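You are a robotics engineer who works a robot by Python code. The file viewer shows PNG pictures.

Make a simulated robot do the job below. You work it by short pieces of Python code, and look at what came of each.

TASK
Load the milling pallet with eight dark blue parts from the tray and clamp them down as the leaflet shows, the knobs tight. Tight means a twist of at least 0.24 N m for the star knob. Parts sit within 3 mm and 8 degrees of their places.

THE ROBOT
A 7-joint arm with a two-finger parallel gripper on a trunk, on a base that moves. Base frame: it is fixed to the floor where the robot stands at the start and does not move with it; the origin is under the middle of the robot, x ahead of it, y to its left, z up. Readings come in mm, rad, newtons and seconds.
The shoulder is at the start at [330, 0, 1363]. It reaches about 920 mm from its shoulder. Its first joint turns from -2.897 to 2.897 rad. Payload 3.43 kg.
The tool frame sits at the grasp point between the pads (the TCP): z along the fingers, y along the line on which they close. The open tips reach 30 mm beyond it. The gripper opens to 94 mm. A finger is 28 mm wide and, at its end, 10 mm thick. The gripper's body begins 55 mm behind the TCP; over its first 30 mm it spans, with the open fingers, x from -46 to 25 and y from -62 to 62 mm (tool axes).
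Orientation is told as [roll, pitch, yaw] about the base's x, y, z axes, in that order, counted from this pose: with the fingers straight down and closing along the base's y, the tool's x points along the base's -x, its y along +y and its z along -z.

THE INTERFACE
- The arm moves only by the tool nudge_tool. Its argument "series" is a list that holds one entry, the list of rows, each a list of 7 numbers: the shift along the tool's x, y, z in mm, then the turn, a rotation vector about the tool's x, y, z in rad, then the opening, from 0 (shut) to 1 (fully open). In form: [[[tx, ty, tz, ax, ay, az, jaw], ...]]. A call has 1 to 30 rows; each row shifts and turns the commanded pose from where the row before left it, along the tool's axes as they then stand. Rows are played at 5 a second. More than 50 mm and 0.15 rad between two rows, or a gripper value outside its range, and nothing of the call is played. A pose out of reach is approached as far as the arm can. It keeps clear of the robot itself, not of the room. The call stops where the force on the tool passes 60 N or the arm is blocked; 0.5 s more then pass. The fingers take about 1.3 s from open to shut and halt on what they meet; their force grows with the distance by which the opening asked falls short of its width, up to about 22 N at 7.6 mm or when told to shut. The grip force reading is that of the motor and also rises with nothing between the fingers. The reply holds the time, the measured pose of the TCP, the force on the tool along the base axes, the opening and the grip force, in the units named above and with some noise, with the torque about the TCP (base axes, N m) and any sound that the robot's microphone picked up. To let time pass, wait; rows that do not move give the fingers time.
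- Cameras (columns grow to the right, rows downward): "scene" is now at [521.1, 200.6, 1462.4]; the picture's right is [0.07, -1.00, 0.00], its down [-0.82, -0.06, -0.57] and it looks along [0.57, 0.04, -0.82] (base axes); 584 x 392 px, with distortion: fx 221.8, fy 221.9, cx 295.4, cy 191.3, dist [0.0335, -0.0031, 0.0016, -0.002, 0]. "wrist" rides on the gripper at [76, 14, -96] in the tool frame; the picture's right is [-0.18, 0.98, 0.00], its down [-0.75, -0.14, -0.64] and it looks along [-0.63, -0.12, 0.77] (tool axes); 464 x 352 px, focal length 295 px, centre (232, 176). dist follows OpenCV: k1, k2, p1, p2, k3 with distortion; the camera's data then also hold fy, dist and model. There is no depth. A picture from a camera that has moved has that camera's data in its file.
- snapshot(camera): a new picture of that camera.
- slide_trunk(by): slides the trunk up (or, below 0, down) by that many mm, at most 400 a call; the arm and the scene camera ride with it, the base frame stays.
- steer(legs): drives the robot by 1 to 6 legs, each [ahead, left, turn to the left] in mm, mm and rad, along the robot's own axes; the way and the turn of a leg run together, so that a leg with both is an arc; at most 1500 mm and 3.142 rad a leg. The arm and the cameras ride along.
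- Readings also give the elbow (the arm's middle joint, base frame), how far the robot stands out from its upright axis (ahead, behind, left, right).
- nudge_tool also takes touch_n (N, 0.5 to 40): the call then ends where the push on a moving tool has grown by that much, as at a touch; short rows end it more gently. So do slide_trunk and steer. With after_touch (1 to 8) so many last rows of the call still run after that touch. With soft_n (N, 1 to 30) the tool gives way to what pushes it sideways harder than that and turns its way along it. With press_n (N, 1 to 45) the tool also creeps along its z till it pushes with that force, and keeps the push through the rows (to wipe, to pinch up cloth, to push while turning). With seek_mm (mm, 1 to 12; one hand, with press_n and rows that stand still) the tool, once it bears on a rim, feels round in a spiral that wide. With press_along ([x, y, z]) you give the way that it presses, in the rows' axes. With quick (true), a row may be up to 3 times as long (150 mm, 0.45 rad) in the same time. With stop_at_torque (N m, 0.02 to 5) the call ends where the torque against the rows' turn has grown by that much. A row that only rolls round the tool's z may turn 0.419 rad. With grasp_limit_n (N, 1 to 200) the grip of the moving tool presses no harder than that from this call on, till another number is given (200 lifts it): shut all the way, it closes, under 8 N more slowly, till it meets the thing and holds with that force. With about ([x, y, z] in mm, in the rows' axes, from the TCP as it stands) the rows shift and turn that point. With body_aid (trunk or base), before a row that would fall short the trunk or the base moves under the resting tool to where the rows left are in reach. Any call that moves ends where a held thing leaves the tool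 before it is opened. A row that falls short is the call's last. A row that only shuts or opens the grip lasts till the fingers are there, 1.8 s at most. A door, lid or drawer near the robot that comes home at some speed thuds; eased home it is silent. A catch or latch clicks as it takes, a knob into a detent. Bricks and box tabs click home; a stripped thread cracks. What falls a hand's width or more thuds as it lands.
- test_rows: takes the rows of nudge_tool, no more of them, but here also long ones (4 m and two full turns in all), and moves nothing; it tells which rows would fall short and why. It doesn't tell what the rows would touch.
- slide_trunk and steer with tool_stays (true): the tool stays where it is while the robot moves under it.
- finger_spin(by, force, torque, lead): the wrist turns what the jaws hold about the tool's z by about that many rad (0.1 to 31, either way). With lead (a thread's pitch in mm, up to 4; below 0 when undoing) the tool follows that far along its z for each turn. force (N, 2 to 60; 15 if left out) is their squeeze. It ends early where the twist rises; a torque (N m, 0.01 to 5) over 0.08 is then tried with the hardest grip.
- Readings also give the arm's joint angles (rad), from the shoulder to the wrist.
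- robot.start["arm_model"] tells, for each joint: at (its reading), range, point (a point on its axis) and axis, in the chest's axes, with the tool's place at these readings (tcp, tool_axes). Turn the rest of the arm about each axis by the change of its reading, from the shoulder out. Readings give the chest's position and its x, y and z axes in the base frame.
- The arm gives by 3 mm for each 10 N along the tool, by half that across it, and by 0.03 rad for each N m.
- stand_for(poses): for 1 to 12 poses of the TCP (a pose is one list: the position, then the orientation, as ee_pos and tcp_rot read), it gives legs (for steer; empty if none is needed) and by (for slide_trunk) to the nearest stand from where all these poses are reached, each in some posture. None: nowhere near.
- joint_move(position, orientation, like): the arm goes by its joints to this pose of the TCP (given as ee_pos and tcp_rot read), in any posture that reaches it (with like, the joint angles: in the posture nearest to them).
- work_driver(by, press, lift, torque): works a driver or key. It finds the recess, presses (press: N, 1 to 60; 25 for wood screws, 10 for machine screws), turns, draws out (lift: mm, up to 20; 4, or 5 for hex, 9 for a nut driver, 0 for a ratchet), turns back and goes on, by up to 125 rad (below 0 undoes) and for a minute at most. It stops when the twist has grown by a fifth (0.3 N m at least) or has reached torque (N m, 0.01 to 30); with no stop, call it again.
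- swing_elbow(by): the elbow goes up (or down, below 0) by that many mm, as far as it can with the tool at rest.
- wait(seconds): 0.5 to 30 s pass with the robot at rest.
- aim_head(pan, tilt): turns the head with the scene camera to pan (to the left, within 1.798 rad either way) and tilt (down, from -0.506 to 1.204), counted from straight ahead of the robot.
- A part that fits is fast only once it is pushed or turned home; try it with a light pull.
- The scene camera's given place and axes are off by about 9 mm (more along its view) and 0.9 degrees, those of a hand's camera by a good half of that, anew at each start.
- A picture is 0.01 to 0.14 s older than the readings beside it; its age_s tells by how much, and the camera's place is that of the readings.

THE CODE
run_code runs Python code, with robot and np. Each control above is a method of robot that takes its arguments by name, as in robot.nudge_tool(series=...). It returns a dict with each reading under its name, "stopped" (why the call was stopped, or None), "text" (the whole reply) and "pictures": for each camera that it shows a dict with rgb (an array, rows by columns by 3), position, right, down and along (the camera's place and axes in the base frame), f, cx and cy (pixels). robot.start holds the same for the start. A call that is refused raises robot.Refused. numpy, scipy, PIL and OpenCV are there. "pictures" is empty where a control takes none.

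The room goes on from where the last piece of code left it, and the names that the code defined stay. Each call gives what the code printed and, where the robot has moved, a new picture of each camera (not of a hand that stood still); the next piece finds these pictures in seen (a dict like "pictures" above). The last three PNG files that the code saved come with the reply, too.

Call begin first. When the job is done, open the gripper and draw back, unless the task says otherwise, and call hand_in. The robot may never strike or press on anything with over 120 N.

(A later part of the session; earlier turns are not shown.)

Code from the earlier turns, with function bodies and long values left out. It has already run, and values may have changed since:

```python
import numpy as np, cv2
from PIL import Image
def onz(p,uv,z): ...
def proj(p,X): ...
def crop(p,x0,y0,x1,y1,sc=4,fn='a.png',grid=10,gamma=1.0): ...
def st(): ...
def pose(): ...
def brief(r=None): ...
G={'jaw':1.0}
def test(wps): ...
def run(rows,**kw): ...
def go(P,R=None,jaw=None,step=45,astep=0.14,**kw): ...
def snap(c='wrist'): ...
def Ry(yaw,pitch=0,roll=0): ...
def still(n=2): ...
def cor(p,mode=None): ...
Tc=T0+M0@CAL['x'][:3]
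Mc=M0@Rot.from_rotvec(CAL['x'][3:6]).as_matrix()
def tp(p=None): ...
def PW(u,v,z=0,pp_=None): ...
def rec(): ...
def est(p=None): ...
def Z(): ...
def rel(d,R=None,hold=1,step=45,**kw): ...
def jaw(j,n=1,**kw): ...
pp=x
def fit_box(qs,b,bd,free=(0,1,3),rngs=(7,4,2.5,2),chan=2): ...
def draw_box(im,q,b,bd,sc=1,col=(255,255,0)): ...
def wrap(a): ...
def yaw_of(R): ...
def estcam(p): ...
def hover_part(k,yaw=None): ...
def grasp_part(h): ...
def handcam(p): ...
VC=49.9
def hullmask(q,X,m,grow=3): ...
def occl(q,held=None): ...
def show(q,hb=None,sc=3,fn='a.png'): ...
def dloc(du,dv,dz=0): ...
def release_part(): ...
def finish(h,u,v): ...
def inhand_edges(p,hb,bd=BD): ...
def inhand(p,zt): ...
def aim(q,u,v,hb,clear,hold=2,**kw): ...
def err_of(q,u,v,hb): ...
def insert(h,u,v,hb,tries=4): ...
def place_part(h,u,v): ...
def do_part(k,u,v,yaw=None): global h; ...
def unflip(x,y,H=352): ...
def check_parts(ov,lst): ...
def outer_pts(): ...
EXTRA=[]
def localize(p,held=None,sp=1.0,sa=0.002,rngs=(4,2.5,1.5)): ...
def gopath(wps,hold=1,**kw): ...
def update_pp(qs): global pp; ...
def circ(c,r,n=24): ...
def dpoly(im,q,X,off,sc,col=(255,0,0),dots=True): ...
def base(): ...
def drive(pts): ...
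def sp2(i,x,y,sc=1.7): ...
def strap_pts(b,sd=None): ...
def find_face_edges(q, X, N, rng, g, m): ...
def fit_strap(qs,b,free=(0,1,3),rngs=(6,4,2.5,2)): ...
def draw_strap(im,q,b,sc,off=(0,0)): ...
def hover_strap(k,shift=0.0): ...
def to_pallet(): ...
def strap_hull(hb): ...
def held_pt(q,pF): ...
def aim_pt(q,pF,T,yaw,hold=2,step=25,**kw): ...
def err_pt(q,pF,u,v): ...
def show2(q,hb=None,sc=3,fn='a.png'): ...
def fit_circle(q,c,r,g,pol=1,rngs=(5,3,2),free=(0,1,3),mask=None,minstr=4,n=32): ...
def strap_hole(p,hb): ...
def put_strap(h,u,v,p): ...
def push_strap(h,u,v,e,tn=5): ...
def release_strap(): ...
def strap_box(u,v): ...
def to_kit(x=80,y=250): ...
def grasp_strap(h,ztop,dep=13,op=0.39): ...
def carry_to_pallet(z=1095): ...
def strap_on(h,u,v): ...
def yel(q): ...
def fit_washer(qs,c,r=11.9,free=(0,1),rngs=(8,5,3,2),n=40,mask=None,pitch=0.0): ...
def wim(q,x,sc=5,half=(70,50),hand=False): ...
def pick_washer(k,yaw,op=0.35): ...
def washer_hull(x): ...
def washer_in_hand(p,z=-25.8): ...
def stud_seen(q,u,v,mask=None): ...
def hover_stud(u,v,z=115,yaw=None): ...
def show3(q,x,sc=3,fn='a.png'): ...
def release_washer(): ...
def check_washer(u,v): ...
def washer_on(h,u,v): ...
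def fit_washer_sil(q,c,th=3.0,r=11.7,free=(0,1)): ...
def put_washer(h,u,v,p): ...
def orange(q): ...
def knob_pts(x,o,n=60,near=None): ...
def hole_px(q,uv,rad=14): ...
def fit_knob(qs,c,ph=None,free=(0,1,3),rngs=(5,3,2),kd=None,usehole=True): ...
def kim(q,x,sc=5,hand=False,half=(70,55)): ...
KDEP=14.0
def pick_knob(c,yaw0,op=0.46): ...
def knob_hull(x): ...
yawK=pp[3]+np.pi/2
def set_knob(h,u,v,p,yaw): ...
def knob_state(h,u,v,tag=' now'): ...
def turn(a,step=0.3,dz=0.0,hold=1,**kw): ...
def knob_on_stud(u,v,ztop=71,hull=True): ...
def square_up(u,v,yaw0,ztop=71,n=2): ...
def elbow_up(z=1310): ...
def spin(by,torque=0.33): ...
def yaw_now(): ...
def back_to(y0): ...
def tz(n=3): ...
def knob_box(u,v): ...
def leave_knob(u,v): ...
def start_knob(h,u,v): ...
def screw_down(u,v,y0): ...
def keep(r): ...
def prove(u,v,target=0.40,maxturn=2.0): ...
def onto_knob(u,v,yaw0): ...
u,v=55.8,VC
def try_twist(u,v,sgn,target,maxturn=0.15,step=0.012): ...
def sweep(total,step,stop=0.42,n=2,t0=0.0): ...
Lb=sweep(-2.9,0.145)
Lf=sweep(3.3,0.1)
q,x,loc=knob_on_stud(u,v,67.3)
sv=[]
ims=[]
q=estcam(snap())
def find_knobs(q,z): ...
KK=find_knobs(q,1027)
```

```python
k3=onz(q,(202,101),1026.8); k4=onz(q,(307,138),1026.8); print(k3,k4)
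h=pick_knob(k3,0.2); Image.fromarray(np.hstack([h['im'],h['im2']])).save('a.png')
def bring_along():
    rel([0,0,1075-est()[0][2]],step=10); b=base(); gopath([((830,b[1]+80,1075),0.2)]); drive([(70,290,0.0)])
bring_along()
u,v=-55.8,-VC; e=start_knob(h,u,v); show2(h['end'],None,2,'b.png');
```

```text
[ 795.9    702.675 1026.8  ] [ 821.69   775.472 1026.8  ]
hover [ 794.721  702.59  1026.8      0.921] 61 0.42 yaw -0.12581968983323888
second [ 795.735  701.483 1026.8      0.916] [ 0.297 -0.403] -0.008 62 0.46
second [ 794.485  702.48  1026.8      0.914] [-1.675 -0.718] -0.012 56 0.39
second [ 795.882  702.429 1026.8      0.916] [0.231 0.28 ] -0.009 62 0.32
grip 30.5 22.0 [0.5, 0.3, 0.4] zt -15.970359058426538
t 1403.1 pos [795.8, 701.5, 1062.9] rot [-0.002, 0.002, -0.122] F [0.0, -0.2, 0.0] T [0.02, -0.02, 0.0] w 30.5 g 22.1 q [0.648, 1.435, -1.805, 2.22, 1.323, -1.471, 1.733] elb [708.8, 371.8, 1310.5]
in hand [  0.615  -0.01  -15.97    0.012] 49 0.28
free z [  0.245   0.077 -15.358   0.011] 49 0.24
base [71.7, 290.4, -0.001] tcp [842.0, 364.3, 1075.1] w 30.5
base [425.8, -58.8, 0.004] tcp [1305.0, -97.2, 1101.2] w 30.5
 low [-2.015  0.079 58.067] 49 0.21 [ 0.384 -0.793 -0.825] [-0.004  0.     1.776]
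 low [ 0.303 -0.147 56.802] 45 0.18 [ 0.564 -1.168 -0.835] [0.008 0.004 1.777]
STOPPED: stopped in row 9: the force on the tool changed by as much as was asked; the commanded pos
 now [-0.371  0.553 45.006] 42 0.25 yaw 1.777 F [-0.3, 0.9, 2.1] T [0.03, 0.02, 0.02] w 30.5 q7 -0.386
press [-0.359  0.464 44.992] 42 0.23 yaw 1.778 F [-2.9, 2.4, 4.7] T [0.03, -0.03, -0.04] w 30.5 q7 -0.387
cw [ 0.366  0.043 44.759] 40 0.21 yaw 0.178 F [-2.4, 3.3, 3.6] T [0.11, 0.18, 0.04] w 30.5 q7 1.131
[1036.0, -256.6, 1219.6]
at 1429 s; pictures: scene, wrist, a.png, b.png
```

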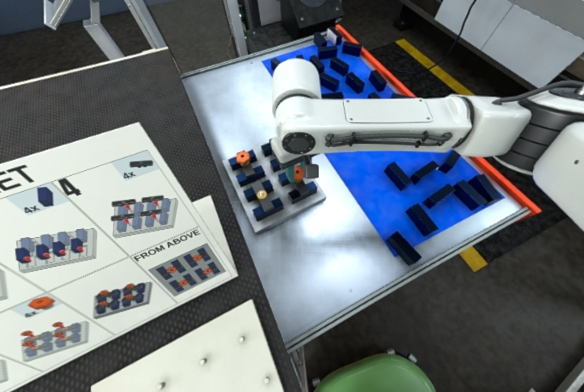

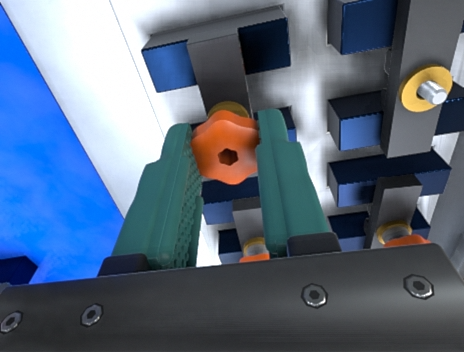

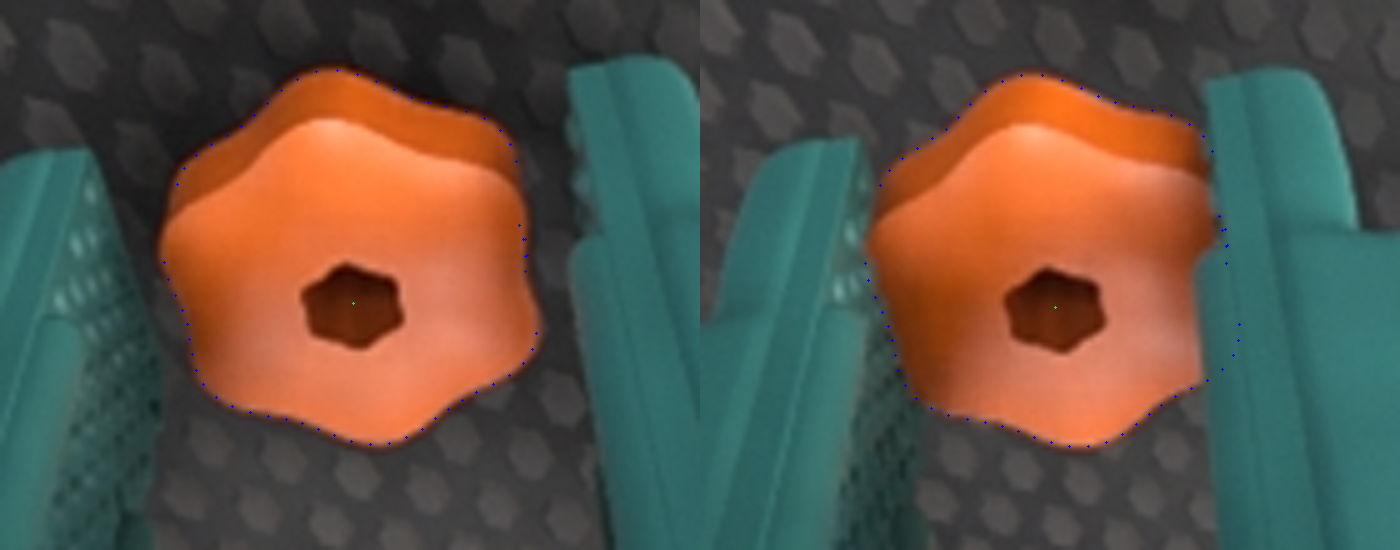

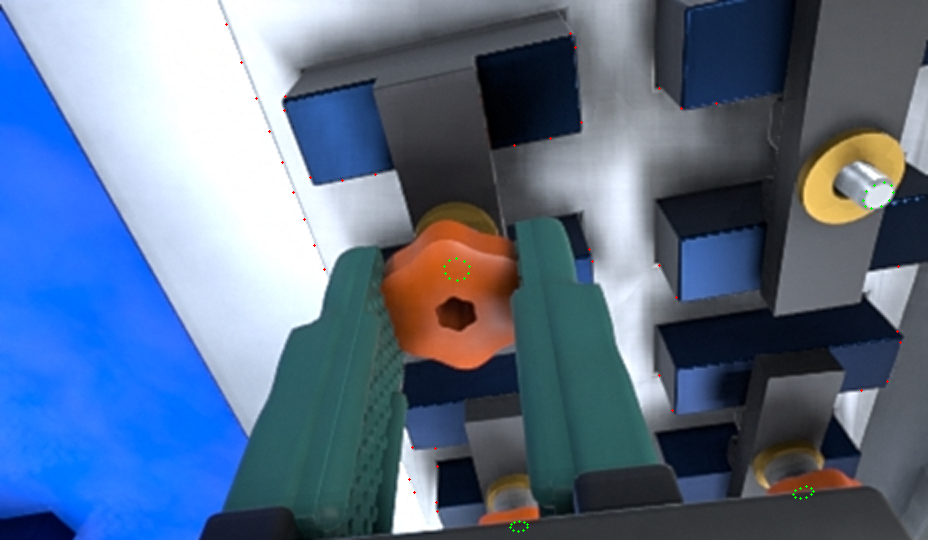

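```python
def my_stroke(u,v,y0,ztop,stop=0.36,span=np.pi,fine_at=0.09):
    jaw(0.5); back_to(y0); q,x,loc=square_up(u,v,y0,ztop,n=1)
    jaw(0.0); still(1); a=0; t=0; log=[]
    while a<span-1e-6:
        step=min(0.2618 if t<fine_at else (0.07 if t<0.2 else 0.035),span-a)
        run([[0,0,step*0.2,0,0,step,0.0],Z()]); a+=step; rs=[still(1) for i in range(2)]
        t=np.mean([r_['ft_torque'][2] for r_ in rs]); F=np.mean([r_['wrist_force'] for r_ in rs],0); log.append((a,t,np.hypot(*F[:2]),F[2]))
        if t>=stop or st()['width']>32.3: break
    log=np.array(log); print('  a',log[:,0].round(2).tolist()); print('  T',log[:,1].round(2).tolist(),'side',log[:,2].mean().round(1),'Fz',log[:,3].mean().round(1))
    return log,loc[2]
zt_=71; tot=1.6
for i in range(9):
    log,zt_=my_stroke(u,v,2.9,zt_); tot+=log[-1,0]; zt_-=0.6; print('total',round(tot,2))
    if log[-1,0]<3.1: break
brief()
```

```text
knob top [-0.06  -0.249 73.015] bottom 46.52 phase 0.213 63 0.66 | tool [ 0.615 -1.694 86.592] yaw -2.968 24 0.15
knob top [-0.05  -0.244 72.946] bottom 46.45 phase 0.208 62 0.58 | tool [-0.177 -0.443 88.511] yaw -2.93 26 0.17
  a [0.26, 0.52, 0.79, 1.05, 1.31, 1.57, 1.83, 2.09, 2.36, 2.62, 2.88, 3.14]
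  T [0.04, 0.06, 0.02, 0.0, 0.02, -0.01, -0.01, 0.04, -0.02, -0.02, -0.01, -0.02] side 1.9 Fz 0.2
total 4.74
knob top [-0.034 -0.171 72.654] bottom 46.15 phase 0.258 63 0.54 | tool [-0.47  -0.117 87.169] yaw -2.929 26 0.14
knob top [-0.015 -0.101 72.615] bottom 46.11 phase 0.25 61 0.52 | tool [ 0.036 -0.156 89.201] yaw -2.882 23 0.18
  a [0.26, 0.52, 0.79, 1.05, 1.31, 1.57, 1.83, 2.09, 2.36, 2.62, 2.88, 3.14]
  T [0.0, -0.01, 0.0, -0.0, 0.02, 0.02, 0.04, 0.03, 0.06, 0.0, -0.04, -0.02] side 2.9 Fz 0.0
total 7.88
knob top [-0.005 -0.035 71.779] bottom 45.28 phase 0.293 63 0.57 | tool [ 0.311  0.453 86.958] yaw -2.883 24 0.36
knob top [-0.689 -0.294 70.466] bottom 43.97 phase 0.279 61 0.35 | tool [-0.343 -1.442 88.137] yaw 2.384 43 0.28
  a [0.26, 0.52, 0.79, 1.05, 1.31, 1.57, 1.83, 2.09, 2.36, 2.62, 2.88, 3.14]
  T [-0.01, 0.04, 0.0, 0.06, 0.04, 0.02, 0.04, 0.02, 0.06, 0.06, 0.05, 0.02] side 3.7 Fz 1.4
total 11.02
knob top [-0.301 -0.128 70.841] bottom 44.34 phase 0.342 63 0.51 | tool [-0.431 -0.617 87.197] yaw 2.386 34 0.19
knob top [-0.553 -0.283 69.792] bottom 43.29 phase 0.328 63 0.35 | tool [ 0.257 -1.134 86.814] yaw 2.44 41 0.33
  a [0.26, 0.52, 0.79, 1.05, 1.31, 1.57, 1.83, 2.09, 2.36, 2.62, 2.88, 3.14]
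  T [-0.03, -0.03, 0.04, 0.04, 0.01, -0.04, 0.04, 0.02, 0.03, 0.04, 0.05, 0.04] side 3.2 Fz 1.1
total 14.17
knob top [-0.143 -0.074 70.447] bottom 43.95 phase 0.391 61 0.61 | tool [ 0.718  0.63  84.782] yaw 2.44 36 0.27
knob top [-0.524 -0.289 69.202] bottom 42.7 phase 0.377 60 0.33 | tool [-0.222 -1.569 87.39 ] yaw 2.485 41 0.34
  a [0.26, 0.52, 0.79, 1.05, 1.31, 1.57, 1.83, 2.09, 2.36, 2.62, 2.88, 3.14]
  T [-0.02, -0.01, -0.02, -0.01, -0.03, 0.0, 0.04, 0.0, 0.05, 0.02, 0.02, -0.0] side 2.5 Fz 1.3
total 17.31
knob top [-0.125 -0.069 69.646] bottom 43.15 phase 0.427 64 0.56 | tool [-0.336 -0.544 86.308] yaw 2.485 36 0.21
knob top [-0.414 -0.246 69.325] bottom 42.83 phase 0.416 62 0.44 | tool [-0.281 -0.352 86.36 ] yaw 2.518 39 0.23
  a [0.26, 0.52, 0.79, 1.05, 1.31, 1.57, 1.83, 2.09, 2.36, 2.62, 2.88, 3.14]
  T [-0.04, 0.05, 0.03, -0.04, -0.02, 0.02, 0.02, 0.04, 0.01, 0.02, 0.02, 0.04] side 1.9 Fz 3.0
total 20.45
knob top [-0.15  -0.091 69.267] bottom 42.77 phase 0.463 62 0.47 | tool [-0.196  0.364 84.526] yaw 2.522 33 0.21
knob top [-0.153 -0.093 69.292] bottom 42.79 phase 0.465 62 0.49 | tool [-0.216  0.398 84.494] yaw 2.522 32 0.2
  a [0.26, 0.52, 0.79, 1.05, 1.31, 1.57, 1.83, 2.09, 2.36, 2.62, 2.88, 3.14]
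  T [-0.0, -0.02, -0.02, 0.04, -0.0, 0.02, -0.03, -0.04, -0.02, -0.04, 0.03, 0.04] side 2.4 Fz -7.6
total 23.59
knob top [-0.488 -0.293 68.094] bottom 41.59 phase 0.438 62 0.46 | tool [-0.081 -0.803 83.374] yaw 2.519 41 0.39
knob top [-0.306 -0.196 68.176] bottom 41.68 phase 0.434 64 0.4 | tool [ 0.847  0.664 84.261] yaw 2.531 34 0.26
  a [0.26, 0.52, 0.79, 1.05, 1.31, 1.38, 1.45, 1.71, 1.97, 2.04, 2.3, 2.37, 2.44, 2.51, 2.58, 2.65, 2.72, 2.79, 2.86, 2.93, 3.0, 3.07, 3.14]
  T [0.07, 0.06, 0.04, 0.02, 0.1, 0.1, 0.06, 0.07, 0.11, 0.06, 0.11, 0.12, 0.1, 0.1, 0.12, 0.14, 0.15, 0.14, 0.14, 0.16, 0.16, 0.18, 0.17] side 2.8 Fz -0.0
total 26.73
knob top [-0.07  -0.044 67.322] bottom 40.82 phase 0.455 61 0.39 | tool [ 0.833 -0.693 83.578] yaw 2.535 32 0.13
knob top [-0.178 -0.115 67.47 ] bottom 40.97 phase 0.459 61 0.44 | tool [-0.292  0.083 82.93 ] yaw 2.55 35 0.26
  a [0.26, 0.33, 0.4, 0.47, 0.54]
  T [0.1, 0.18, 0.18, 0.16, 0.72] side 1.9 Fz -4.6
total 27.27
t 1622.6 pos [1215.1, 37.2, 1005.8] rot [-0.003, 0.0, 2.025] F [1.2, 1.8, -6.2] T [0.08, -0.01, 0.72] w 30.6 g 21.9 q [0.564, 1.56, -2.171, 1.953, 1.307, -1.023, -0.553] elb [1087.1, -227.0, 1387.4]
at 1623 s; pictures: scene, wrist
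```

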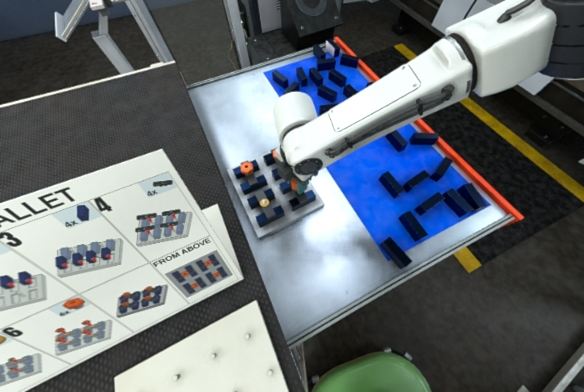

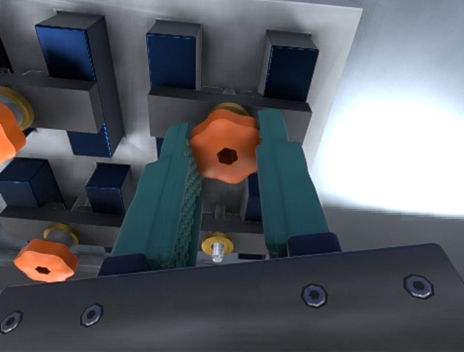

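```python
for i in range(4):
    r_=keep(robot.wait(seconds=1.5)); print(r_['ft_torque'],r_['wrist_force'],r_['tcp_rot'])
jaw(0.5); still(2); q,x,loc=knob_on_stud(u,v,67.3); q,x,loc=square_up(u,v,2.0,67.3)
leave_knob(u,v); elbow_up()
u,v=55.8,-VC; onto_knob(u,v,0.8)
jaw(0.0); still(2); print('closed',tz(4)); Lb=sweep(-0.3,0.03,stop=0.5); print(Lb.round(2).T)
```

```text
[0.05, -0.04, 0.73] [0.7, 2.3, -6.6] [-0.003, 0.0, 2.025]
[0.02, -0.04, 0.67] [0.5, 2.2, -5.7] [-0.003, 0.0, 2.023]
[0.07, 0.01, 0.58] [-0.2, 2.4, -6.4] [-0.002, -0.003, 2.024]
[0.07, -0.02, 0.58] [-0.2, 2.5, -5.1] [-0.002, -0.002, 2.022]
knob top [-0.29  -0.013 67.687] bottom 41.19 phase 1.023 63 0.54 | tool [-0.269  1.281 80.671] yaw 2.025 30 0.23
knob top [-0.288 -0.013 67.673] bottom 41.17 phase 1.026 63 0.51 | tool [-0.265  1.277 80.671] yaw 2.025 30 0.24
knob top [-0.238 -0.018 67.438] bottom 40.94 phase 1.033 63 0.45 | tool [-0.558 -0.654 86.243] yaw 2.053 34 0.37
knob top [-0.219 -0.024 67.657] bottom 41.16 phase 1.035 62 0.59 | tool [ 0.394  0.672 82.685] yaw 2.078 31 0.26
knob top [ 0.014 -0.031 67.173] bottom 40.67 phase 0.828 62 0.31 | tool [  0.938  -0.52  103.544] yaw 0.806 30 0.41
knob top [ 0.007 -0.015 67.493] bottom 40.99 phase 0.827 62 0.73 | tool [ 0.3   -0.339 83.919] yaw 0.824 30 0.45
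knob top [ 0.018 -0.041 67.595] bottom 41.1 phase 0.826 62 0.74 | tool [ 0.387 -0.338 83.926] yaw 0.824 29 0.42
closed -0.02
[[-0.03 -0.06 -0.09 -0.12 -0.15 -0.18 -0.21 -0.24 -0.27 -0.3 ]
 [-0.42 -0.37 -0.36 -0.34 -0.28 -0.28 -0.22 -0.22 -0.18 -0.17]
 [ 1.98  2.4   4.61  4.86  3.22  5.05  1.98  2.06  4.27  3.69]
 [ 0.4  -0.45  0.55  0.3   0.35 -0.05  0.45 -0.5  -0.3  -0.15]
 [30.6  30.6  30.7  30.7  30.7  30.7  30.7  30.7  30.7  30.7 ]]
at 1655 s; pictures: scene, wrist
```

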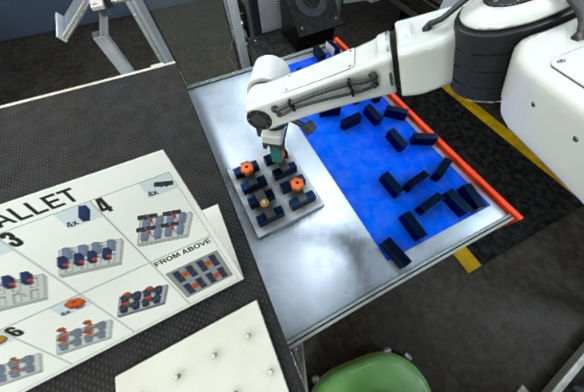

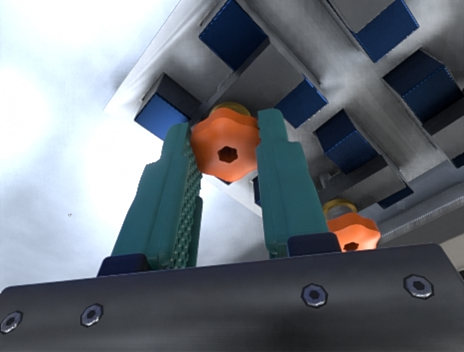

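```python
import inspect
brief()
```

```text
t 1655.1 pos [1325.1, 58.1, 1008.1] rot [0.0, -0.006, 1.118] F [-3.4, 1.8, 0.0] T [0.06, 0.0, -0.15] w 30.7 g 21.8 q [0.391, 1.471, -2.032, 1.482, 1.503, -1.1, 0.016] elb [1107.8, -165.3, 1361.7]
at 1655 s; pictures: none, as the robot has not moved
```

```python
np.set_printoptions(suppress=True,linewidth=200)
lg=sweep(-0.3,0.05,stop=0.45); print(lg.round(2).T)
lg=sweep(-1.2,0.15,stop=0.45); print(lg.round(2).T)
brief()
lg=sweep(1.2,0.15,stop=0.25); print(lg.round(2).T)
lg=sweep(1.2,0.04,stop=0.40); print(lg.round(2).T)
brief()
```

```text
[[-0.05 -0.1  -0.15 -0.2  -0.25 -0.3 ]
 [-0.15 -0.1  -0.03 -0.08 -0.07 -0.06]
 [ 4.02  1.63  0.74  2.06  3.44  1.41]
 [ 0.15  0.4   0.05 -0.15 -1.85  0.3 ]
 [30.7  30.7  30.7  30.7  30.7  30.7 ]]
[[-0.15 -0.3  -0.45 -0.6  -0.75 -0.9  -1.05 -1.2 ]
 [-0.05 -0.04 -0.04 -0.04 -0.04 -0.04 -0.03 -0.04]
 [ 1.7   2.75  4.18  4.48  4.06  3.15  3.72  3.22]
 [-3.75 -1.   -0.6  -1.1  -0.15  0.2   0.4   0.05]
 [30.7  30.7  30.7  30.7  30.7  30.7  30.7  30.7 ]]
t 1671.4 pos [1325.0, 58.6, 1008.6] rot [-0.006, 0.001, 2.624] F [-3.5, -0.4, 0.6] T [0.06, 0.11, -0.05] w 30.7 g 21.8 q [0.389, 1.489, -2.046, 1.492, 1.52, -1.087, -1.484] elb [1109.8, -164.3, 1365.2]
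[[ 0.15  0.3   0.45  0.6   0.75  0.9   1.05  1.2 ]
 [ 0.02  0.04  0.05  0.04  0.06  0.08  0.09  0.08]
 [ 3.24  5.17  3.85  3.47  4.91  5.1   1.76  1.25]
 [-2.8  -1.2   0.2   0.15 -0.35 -3.75 -2.65 -3.8 ]
 [30.7  30.7  30.4  30.4  30.4  30.4  30.4  30.4 ]]
[[ 0.04  0.08  0.12  0.16  0.2   0.24  0.28  0.32  0.36  0.4   0.44  0.48  0.52  0.56  0.6 ]
 [ 0.06  0.08  0.08  0.11  0.08  0.13  0.13  0.19  0.2   0.24  0.28  0.29  0.35  0.35  0.42]
 [ 1.78  1.75  1.44  1.8   2.2   1.52  1.66  1.26  1.2   1.6   1.16  1.51  0.81  3.49  1.34]
 [-0.45 -0.55 -3.9  -3.45 -1.2  -3.25 -2.95 -3.85 -2.55 -3.75 -3.1  -3.7  -2.8  -3.   -3.7 ]
 [30.4  30.4  30.4  30.4  30.4  30.4  30.4  30.4  30.4  30.4  30.4  30.4  30.4  30.4  30.6 ]]
t 1697.3 pos [1325.5, 57.9, 1009.1] rot [0.0, -0.001, 0.836] F [-0.8, -0.9, -3.6] T [0.01, 0.02, 0.39] w 30.6 g 22.4 q [0.396, 1.459, -2.014, 1.478, 1.491, -1.121, 0.298] elb [1107.6, -165.5, 1358.5]
at 1697 s; pictures: scene, wrist
```

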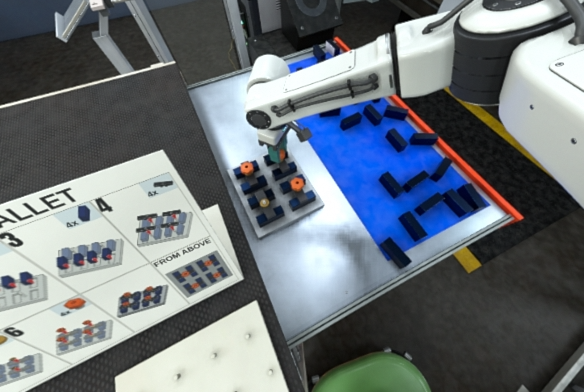

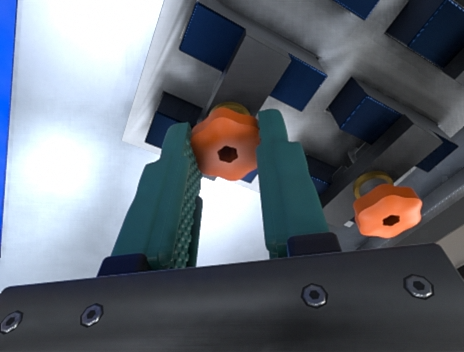

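```python
jaw(0.5); still(2)
q,x,loc=knob_on_stud(55.8,-VC,67.5)
rel([0,0,25],step=10,hold=0); rel([0,0,45],hold=1)
brief()
print(KDEP,len(EXTRA))
```

```text
knob top [-0.074  0.17  66.81 ] bottom 40.31 phase 0.858 64 0.56 | tool [-0.547  0.44  83.992] yaw 0.822 24 0.39
t 1701.6 pos [1325.4, 59.5, 1080.1] rot [-0.002, -0.004, 0.823] F [-0.3, -0.4, 0.0] T [0.01, -0.04, 0.04] w 46.5 g 0.1 q [0.445, 1.555, -1.92, 1.588, 1.545, -1.218, 0.335] elb [1106.0, -183.5, 1397.6]
14.0 7
at 1702 s; pictures: scene, wrist
```

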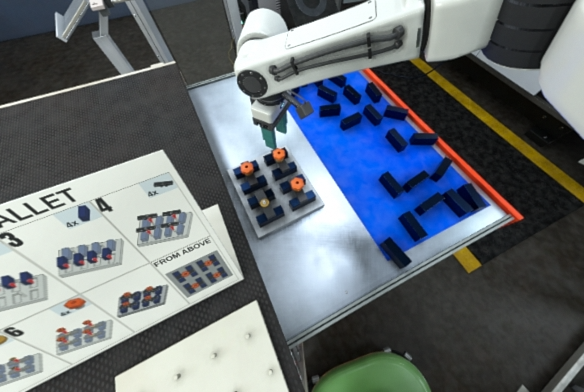

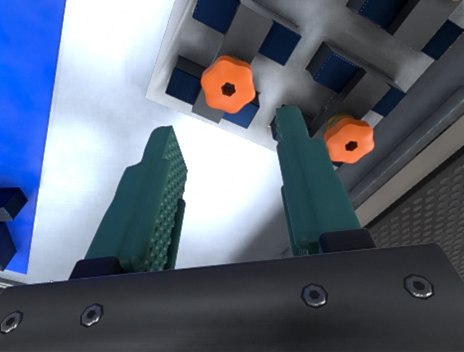

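```python
elbow_up()
to_kit(70,580); elbow_up(); brief()
h=pick_knob(k4,0.2)
```

```text
base [65.9, 580.1, 0.018] tcp [832.3, 623.7, 1128.7] w 46.5
t 1711.6 pos [833.0, 623.2, 1126.8] rot [0.001, -0.001, 0.214] F [0.1, -0.2, -0.4] T [0.02, 0.02, 0.0] w 46.5 g 0.1 q [0.845, 1.688, -1.911, 2.194, 1.468, -1.225, 1.15] elb [669.1, 340.3, 1450.4]
hover [ 821.19   774.704 1026.8      0.673] 61 0.6 yaw 0.6726955886748411
second [ 821.251  776.21  1026.8      0.804] [-0.672 -1.287] 0.126 64 0.44
second [ 820.15   773.847 1026.8      0.772] [-0.884 -1.106] 0.096 58 0.18
second [ 820.498  775.879 1026.8      0.775] [0.675 0.331] 0.099 61 0.22
grip 30.7 21.9 [0.2, -0.2, -0.1] zt -13.789589540445377
t 1726.5 pos [819.1, 775.9, 1060.5] rot [-0.003, 0.001, 0.676] F [-0.4, 0.1, -0.1] T [0.0, 0.01, 0.01] w 30.7 g 21.8 q [0.45, 1.555, -2.009, 2.044, 1.344, -1.192, 0.983] elb [746.2, 465.6, 1397.0]
in hand [  0.963   0.01  -13.79    0.029] 42 0.21
free z [  0.448   0.117 -12.986   0.025] 42 0.13
at 1727 s; pictures: scene, wrist
```

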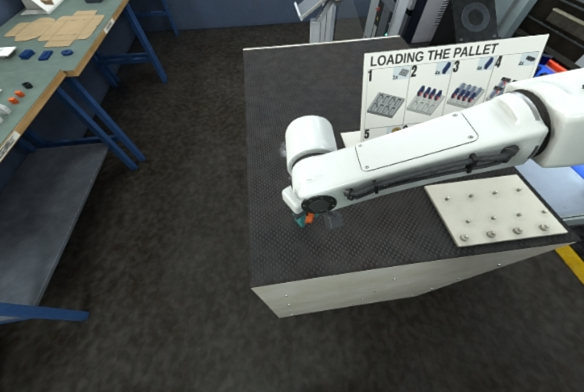

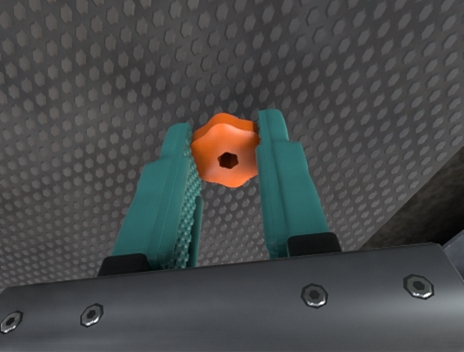

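```python
bring_along()
u,v=-55.8,VC
rel([0,0,1100-est()[0][2]],step=12); carry_to_pallet(1100); elbow_up()
p=hover_stud(u,v,135,yawK)
print(st()['width'])
assert 28<st()['width']<36
e=set_knob(h,u,v,p,yawK)
```

```text
base [64.9, 285.8, -0.004] tcp [832.8, 348.6, 1074.1] w 30.7
base [413.5, -58.5, -0.004] tcp [1301.9, -108.2, 1101.1] w 30.5
30.5
 low [-0.27   0.941 57.262] 28 0.2 [-0.696 -0.315  0.141] [-0.006 -0.003  1.775]
 low [-0.937  0.609 56.493] 27 0.17 [-0.666 -0.751  1.003] [0.006 0.002 1.776]
 low [ 0.233  0.297 56.272] 27 0.19 [0.329 0.018 0.362] [-0.005 -0.002  1.775]
STOPPED: stopped in row 7: the force on the tool changed by as much as was asked; the commanded pos
 now [ 0.333 -0.413 50.248] 25 0.17 yaw 1.775 F [-0.1, 0.2, 0.5] T [0.02, 0.01, -0.04] w 30.5 q7 -0.195
at 1753 s; pictures: scene, wrist
```

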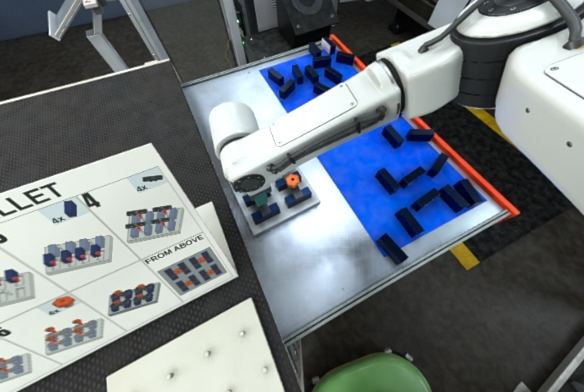

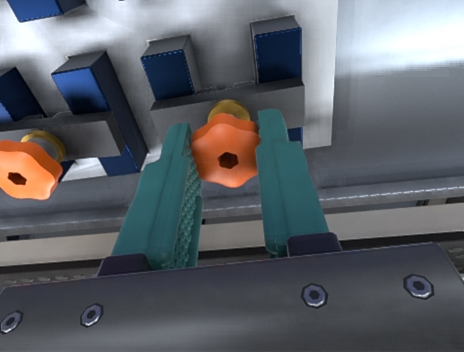

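```python
def FZ(n=2):
    r=still(n+1); return np.array(r['wrist_force']),np.array(r['ft_torque']),np.array(r['ee_pos'])
F0,T0,P0=FZ(3); print(F0,T0,P0)
for i in range(16):
    run([[0,0,0.4,0,0,0,0.0],Z()]); F,T,P=FZ(2); print(i,(P-P0).round(2),F,T)
    if F[2]>1.5: break
e=knob_state(h,u,v)
```

```text
[ 0.   0.6 -1.2] [-0.03  0.   -0.02] [1195.7  133.5 1014.7]
0 [0. 0. 0.] [-0.5 -0.4 -1. ] [0.05 0.06 0.  ]
1 [0.1 0.  0. ] [-0.3 -0.5  0.5] [-0.02 -0.04  0.  ]
2 [ 0.3  0.1 -0.4] [0.8 0.1 0.7] [-0.01  0.   -0.01]
3 [-0.5 -0.5 -0.7] [-0.1  0.3 -1.1] [0.03 0.01 0.02]
4 [-0.3 -0.3 -1.1] [ 0.4  0.5 -0.5] [0.   0.01 0.05]
5 [ 0.6  0.1 -1.6] [-0.7  2.1  0.2] [0.1  0.03 0.02]
6 [ 0.6  0.3 -2. ] [-0.1  0.8  0.2] [0.02 0.02 0.02]
7 [ 0.7 -0.2 -2.9] [ 0.3  0.1 -0.6] [-0.01  0.02  0.06]
8 [ 0.7  0.  -3.4] [-1.6  2.2 -0.5] [0.   0.02 0.04]
9 [ 0.4  0.7 -3. ] [-0.2  1.6  0.2] [0.12 0.03 0.02]
10 [ 0.4  0.7 -3.1] [-0.3  2.2  0.9] [ 0.09  0.04 -0.06]
11 [ 0.4 -1.6 -4.3] [-0.6  0.9  0.6] [ 0.03 -0.02  0.  ]
12 [ 0.7  0.5 -5.6] [-0.8  0.1 -1.4] [0.03 0.08 0.01]
13 [ 0.7  0.5 -5.6] [ 0.   0.3 -0.8] [-0.03  0.08  0.  ]
14 [ 0.8  0.5 -5.6] [-4.1  0.5  1.1] [0.02 0.11 0.  ]
15 [ 0.7  0.4 -5.6] [-2.3  3.5  3.4] [ 0.01  0.11 -0.01]
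 now [ -8.741 -40.899  97.78 ] 4 0.19 yaw 1.775 F [-2.3, 3.5, 3.4] T [0.01, 0.11, -0.01] w 30.4 q7 -0.199
at 1773 s; pictures: scene, wrist
```

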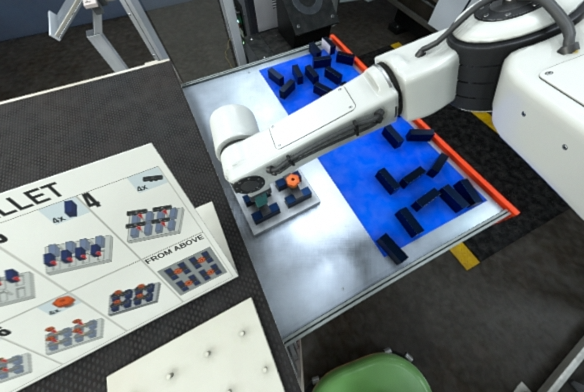

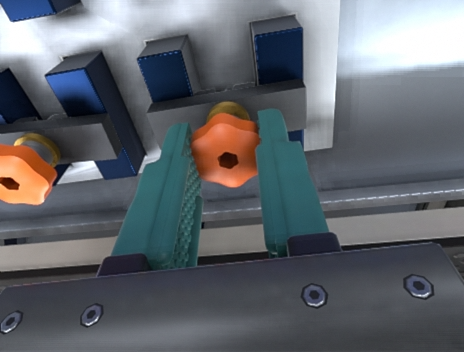

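```python
print(est(),pose(),G.keys())
```

```text
(array([1196.293,   91.259, 1062.604]), array([[ 0.203, -0.979,  0.002],
       [-0.979, -0.203,  0.004],
       [-0.004, -0.003, -1.   ]])) (array([1196.4,  133.9, 1009.1]), array([[ 0.204, -0.979,  0.002],
       [-0.979, -0.204,  0.004],
       [-0.003, -0.003, -1.   ]])) dict_keys(['jaw'])
at 1773 s; pictures: none, as the robot has not moved
```

```python
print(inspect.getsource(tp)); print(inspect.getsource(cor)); print(Tc,Mc)
import types
for k,f in list(globals().items()):
    if isinstance(f,types.FunctionType):
        nm=set(f.__code__.co_names)
        for c in f.__code__.co_consts:
            if isinstance(c,types.CodeType): nm|=set(c.co_names)
        s=nm&{'T0','P0','F0','F','T','P','lg','u','v','p','e','h','n','i','x','q','loc'}
        if s: print(k,s)
```

```text
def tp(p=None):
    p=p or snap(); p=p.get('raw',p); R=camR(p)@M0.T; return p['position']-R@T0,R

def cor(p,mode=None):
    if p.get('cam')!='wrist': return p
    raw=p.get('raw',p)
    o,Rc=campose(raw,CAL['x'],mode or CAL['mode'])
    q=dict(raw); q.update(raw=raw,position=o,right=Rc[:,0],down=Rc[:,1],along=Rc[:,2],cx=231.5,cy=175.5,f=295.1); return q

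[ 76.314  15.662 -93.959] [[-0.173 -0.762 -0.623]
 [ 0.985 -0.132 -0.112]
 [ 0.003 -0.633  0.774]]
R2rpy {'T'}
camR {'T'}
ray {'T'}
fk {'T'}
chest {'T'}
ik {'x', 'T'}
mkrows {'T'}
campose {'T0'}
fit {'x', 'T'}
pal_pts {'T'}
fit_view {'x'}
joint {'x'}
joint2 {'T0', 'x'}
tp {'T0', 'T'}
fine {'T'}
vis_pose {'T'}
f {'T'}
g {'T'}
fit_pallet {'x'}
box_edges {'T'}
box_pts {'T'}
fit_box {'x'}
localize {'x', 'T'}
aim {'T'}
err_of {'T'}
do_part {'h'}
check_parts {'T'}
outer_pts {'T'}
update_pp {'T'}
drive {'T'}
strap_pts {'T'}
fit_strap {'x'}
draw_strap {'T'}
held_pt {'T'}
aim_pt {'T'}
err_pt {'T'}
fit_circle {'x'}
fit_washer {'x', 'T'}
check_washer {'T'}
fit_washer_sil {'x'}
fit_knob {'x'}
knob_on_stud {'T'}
at 1773 s; pictures: none, as the robot has not moved
```

```python
T0=np.array([76.,14.,-96.])
print(est(),pose())
e=knob_state(h,u,v)
print(FZ(3))
```

```text
(array([1195.516,  134.071, 1010.057]), array([[ 0.203, -0.979,  0.002],
       [-0.979, -0.203,  0.004],
       [-0.004, -0.003, -1.   ]])) (array([1196.4,  133.9, 1009.1]), array([[ 0.204, -0.979,  0.002],
       [-0.979, -0.204,  0.004],
       [-0.003, -0.003, -1.   ]]))
 now [ 0.197  0.696 45.319] 27 0.17 yaw 1.776 F [-2.3, 3.5, 3.4] T [0.01, 0.11, -0.01] w 30.4 q7 -0.199
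(array([-2.4,  2.3,  2.9]), array([0.  , 0.11, 0.01]), array([1196.4,  133.9, 1009.1]))
at 1774 s; pictures: scene, wrist
```

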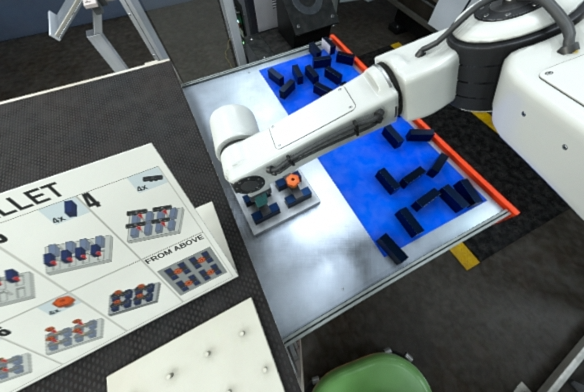

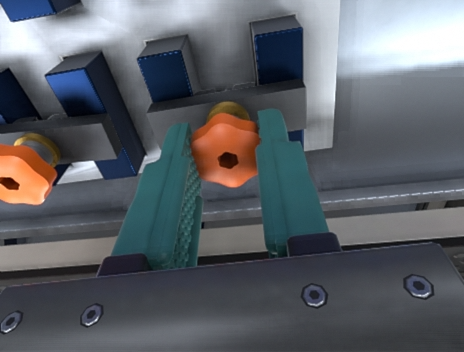

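```python
jaw(0.5); still(3)
for i in range(3):
    q,x,loc=knob_on_stud(u,v,71.8); still(1)
crop_im=q['rgb'][80:220,160:300]
from PIL import Image
Image.fromarray(crop_im).resize((840,840),Image.LANCZOS).save('k4.png')
```

```text
knob top [-0.044  0.009 73.113] bottom 46.61 phase 0.76 63 0.28 | tool [ 0.15  -0.391 85.568] yaw 1.776 23 0.16
knob top [-0.005  0.001 73.217] bottom 46.72 phase 0.765 63 0.31 | tool [ 0.197 -0.364 85.613] yaw 1.775 23 0.19
knob top [-0.01   0.002 73.17 ] bottom 46.67 phase 0.764 63 0.33 | tool [ 0.202 -0.393 85.612] yaw 1.775 23 0.2
at 1776 s; pictures: scene, wrist, k4.png
```

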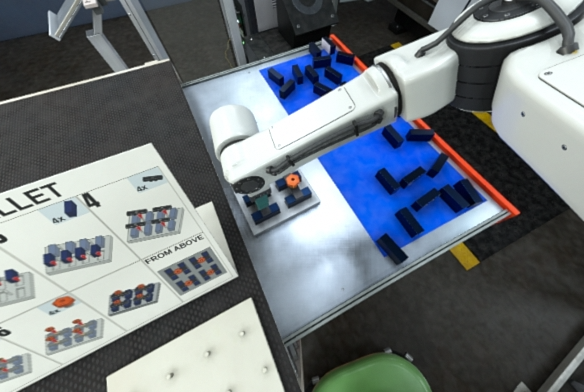

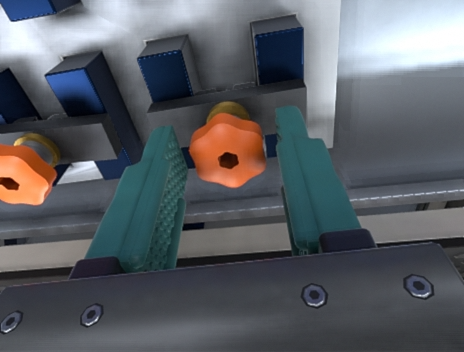

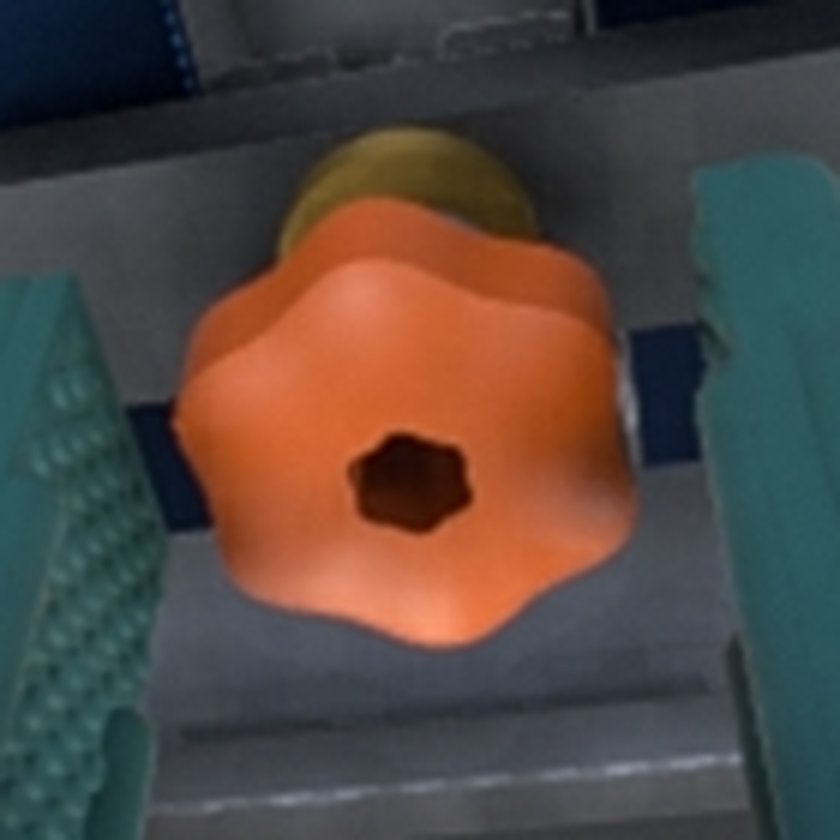

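```python
q,x,loc=square_up(u,v,1.78,73.2)
jaw(0.0); still(2); print(FZ(3))
lg=sweep(-0.9,0.06,stop=0.2); print(lg.round(2).T)
print(FZ(3))
```

```text
knob top [-0.04   0.008 73.328] bottom 46.83 phase 0.772 63 0.45 | tool [ 0.215 -0.257 85.565] yaw 1.775 22 0.19
knob top [-0.158  0.026 72.897] bottom 46.4 phase 0.758 60 0.24 | tool [-0.111 -1.239 88.214] yaw 1.813 22 0.14
knob top [ 0.041 -0.007 73.48 ] bottom 46.98 phase 0.768 61 0.44 | tool [ 0.872  0.278 89.136] yaw 1.809 23 0.21
(array([-2.7, -1.4,  2.9]), array([-0.07,  0.03,  0.  ]), array([1196.2,  134.6, 1012.6]))
[[-0.06]
 [-0.46]
 [ 1.6 ]
 [ 1.25]
 [30.4 ]]
(array([-1.7, -0.1,  0.6]), array([ 0.04, -0.05, -0.56]), array([1196.2,  134.7, 1012.6]))
at 1782 s; pictures: scene, wrist
```

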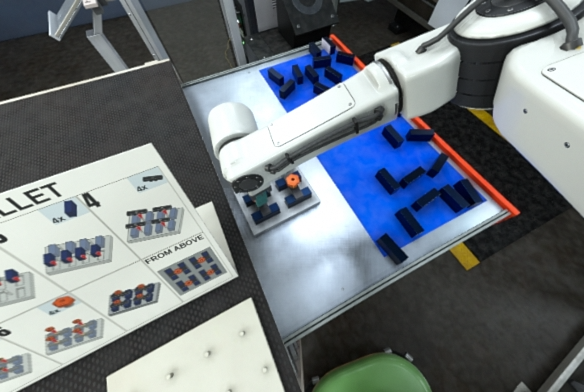

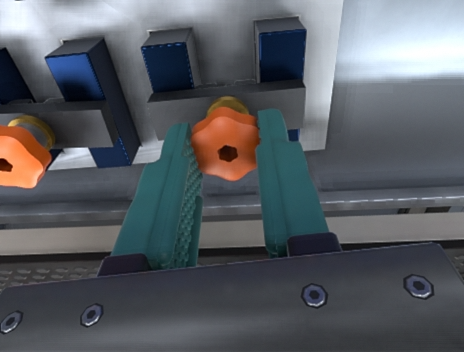

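```python
TH={'ph0':0.765,'th':0.0}
def upd_theta(ph,expected):
    d=TH['ph0']-ph; k=np.round((expected-d)/(np.pi/3)); TH['th']=d+k*np.pi/3; return TH['th']
def fast_stroke(u,v,y0,ztop,span=np.pi,sg=1,stop=0.16,step=0.2618):
    jaw(0.5); back_to(y0); q,x,loc=square_up(u,v,y0,ztop,n=1); th=upd_theta(x[3],TH['th']); 
    jaw(0.0); still(1); lg=sweep(sg*span,step,stop=stop,n=2); TH['th']=th+lg[-1,0]
    print('  theta0',round(th,2),'top',round(loc[2],2),'T',lg[:,1].round(2).tolist(),'side',lg[:,2].mean().round(1),'Fz',lg[:,3].mean().round(1))
    return lg,loc[2]
run([[0,0,0,0,0,0.06,0.0],Z()])
lg=sweep(2.09,0.2618,stop=0.2); print(lg.round(2).T); TH['th']=2.09
zt=72.8
for i in range(4):
    lg,zt=fast_stroke(u,v,2.8,zt); zt-=0.6
    if lg[-1,1]>0.16: break
```

```text
[[ 0.26  0.52  0.79  1.05  1.31  1.57  1.83  2.09]
 [ 0.04 -0.02 -0.03 -0.02  0.02  0.04  0.02  0.01]
 [ 2.35  1.27  1.15  1.55  2.92  2.26  3.41  3.  ]
 [ 3.05  1.7   1.45  1.3   1.95  2.9   0.7   0.65]
 [30.4  30.4  30.4  30.4  30.4  30.4  30.4  30.4 ]]
knob top [ 0.087  0.108 72.077] bottom 45.58 phase 0.772 60 0.34 | tool [ 0.549  0.524 88.342] yaw 2.861 20 0.15
knob top [ 0.126  0.151 72.144] bottom 45.64 phase 0.781 61 0.41 | tool [-0.505  0.143 87.205] yaw 2.857 21 0.2
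  theta0 2.08 top 72.14 T [0.01, 0.06, 0.02, -0.02, 0.0, -0.02, -0.01, -0.02, 0.03, -0.02, 0.04, 0.02] side 2.1 Fz 0.5
knob top [ 0.136  0.163 71.456] bottom 44.96 phase 0.806 62 0.48 | tool [-1.367  0.345 86.071] yaw 2.863 20 0.13
knob top [ 0.118  0.154 71.399] bottom 44.9 phase 0.802 61 0.51 | tool [ 1.058 -0.069 87.083] yaw 2.898 20 0.13
  theta0 5.2 top 71.4 T [0.05, 0.02, 0.04, 0.04, 0.01, 0.01, -0.02, 0.04, 0.02, 0.04, 0.02, 0.04] side 3.8 Fz 2.5
knob top [ 0.135  0.175 70.896] bottom 44.4 phase 0.843 64 0.46 | tool [ 0.509 -0.114 85.985] yaw 2.898 20 0.11
knob top [ 0.118  0.166 70.889] bottom 44.39 phase 0.838 62 0.53 | tool [-0.047  0.267 86.902] yaw 2.935 20 0.15
  theta0 8.3 top 70.89 T [-0.0, 0.01, 0.02, 0.02, 0.0, -0.04, 0.01, 0.02, 0.02, 0.02, 0.04, 0.01] side 2.5 Fz 0.9
knob top [ 0.132  0.188 70.201] bottom 43.7 phase 0.889 62 0.5 | tool [-0.288  0.042 85.191] yaw 2.94 19 0.19
knob top [ 0.163  0.254 70.149] bottom 43.65 phase 0.896 61 0.52 | tool [ 0.235  0.253 86.13 ] yaw 2.978 22 0.19
  theta0 11.39 top 70.15 T [-0.01, -0.02, -0.0, -0.03, 0.0, -0.03, 0.02, -0.01, -0.0, 0.04, 0.04, 0.03] side 2.9 Fz 0.8
at 1875 s; pictures: scene, wrist
```

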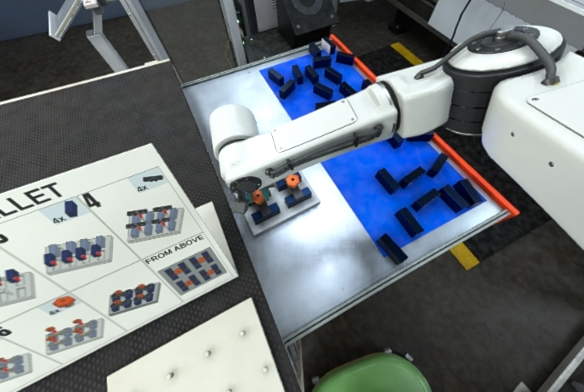

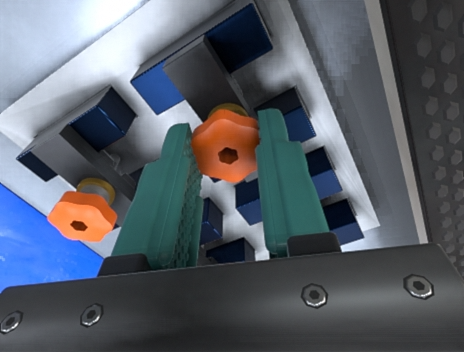

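```python
for i in range(3):
    lg,zt=fast_stroke(u,v,2.8,zt,stop=0.12); zt-=0.6
    if lg[-1,1]>0.12: break
print(TH)
```

```text
knob top [ 0.122  0.197 69.479] bottom 42.98 phase 0.914 62 0.49 | tool [ 0.916  0.54  85.25 ] yaw 2.98 21 0.2
knob top [ 0.117  0.189 69.476] bottom 42.98 phase 0.926 63 0.53 | tool [-0.514 -0.672 85.301] yaw 3.011 19 0.13
  theta0 14.5 top 69.48 T [0.05, -0.04, 0.03, 0.02, 0.03, 0.04, 0.0, 0.02, 0.02, 0.02, -0.01, -0.03] side 4.0 Fz 0.8
knob top [ 0.078  0.13  68.822] bottom 42.32 phase 0.944 63 0.44 | tool [ 0.223 -0.068 84.528] yaw 3.011 21 0.26
knob top [ 0.078  0.13  68.803] bottom 42.3 phase 0.922 62 0.43 | tool [ 0.232 -0.082 84.55 ] yaw 3.011 21 0.26
  theta0 17.65 top 68.8 T [0.03, 0.03, 0.0, -0.04, 0.0, 0.02, 0.03, 0.04, 0.02, 0.02, 0.04, 0.02] side 2.7 Fz 0.1
knob top [ 0.102  0.171 68.302] bottom 41.8 phase 0.926 62 0.45 | tool [-0.358  0.427 83.656] yaw 3.012 21 0.23
knob top [ 0.109  0.183 68.31 ] bottom 41.81 phase 0.938 62 0.52 | tool [-0.345  0.437 83.682] yaw 3.011 20 0.24
  theta0 20.77 top 68.31 T [0.0, 0.06, 0.06, 0.04, 0.04, 0.04, 0.02, 0.04, 0.02, 0.06, 0.05, 0.04] side 2.5 Fz 6.3
{'ph0': 0.765, 'th': np.float64(23.91252416535592)}
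at 1934 s; pictures: scene, wrist
```

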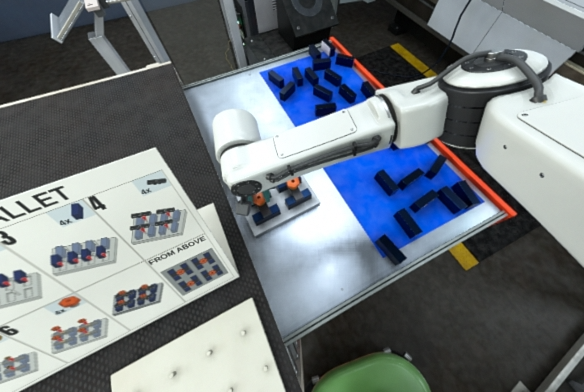

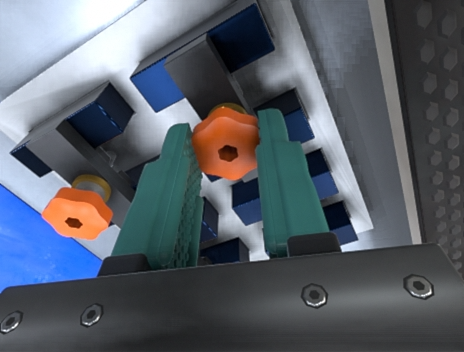

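```python
def fine_stroke(u,v,y0,ztop,stop=0.36,span=np.pi):
    jaw(0.5); back_to(y0); q,x,loc=square_up(u,v,y0,ztop,n=1); th=upd_theta(x[3],TH['th'])
    jaw(0.0); still(1); a=0; t=0; log=[]
    while a<span-1e-6:
        step=min(0.12 if t<0.07 else (0.06 if t<0.14 else 0.03),span-a)
        run([[0,0,step*0.2,0,0,step,0.0],Z()]); a+=step; rs=[still(1) for i in range(3)]
        t=np.mean([r_['ft_torque'][2] for r_ in rs]); F=np.mean([r_['wrist_force'] for r_ in rs],0); log.append((th+a,t,np.hypot(*F[:2]),F[2]))
        if t>=stop or st()['width']>32.3: break
    log=np.array(log); TH['th']=th+a
    print('  '+' '.join('%.2f:%.2f'%(a_,t_) for a_,t_ in log[:,:2])); print('  side',log[:,2].mean().round(1),'Fz',log[:,3].mean().round(1))
    return log,loc[2]
lg,zt=fine_stroke(u,v,2.8,67.7)
```

```text
knob top [ 0.109  0.178 67.618] bottom 41.12 phase 0.949 64 0.56 | tool [ 0.194 -0.5   82.256] yaw 3.006 22 0.22
knob top [ 0.11   0.18  67.569] bottom 41.07 phase 0.94 63 0.47 | tool [ 0.18  -0.496 82.212] yaw 3.006 23 0.22
  24.03:0.08 24.09:0.04 24.21:0.04 24.33:0.05 24.45:0.05 24.57:0.07 24.69:0.08 24.75:0.05 24.87:0.04 24.99:0.07 25.05:0.07 25.17:0.06 25.29:0.10 25.35:0.09 25.41:0.08 25.47:0.11 25.53:0.08 25.59:0.13 25.65:0.11 25.71:0.09 25.77:0.09 25.83:0.11 25.89:0.11 25.95:0.13 26.01:0.10 26.07:0.12 26.13:0.12 26.19:0.14 26.22:0.13 26.28:0.14 26.31:0.14 26.34:0.14 26.40:0.16 26.43:0.16 26.46:0.14 26.52:0.18 26.55:0.16 26.58:0.12 26.64:0.17 26.67:0.17 26.70:0.16 26.73:0.14 26.76:0.18 26.79:0.19 26.82:0.19 26.85:0.15 26.88:0.20 26.91:0.19 26.94:0.18 26.97:0.18 27.00:0.18 27.03:0.57
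  side 4.1 Fz 0.0
at 2014 s; pictures: scene, wrist
```

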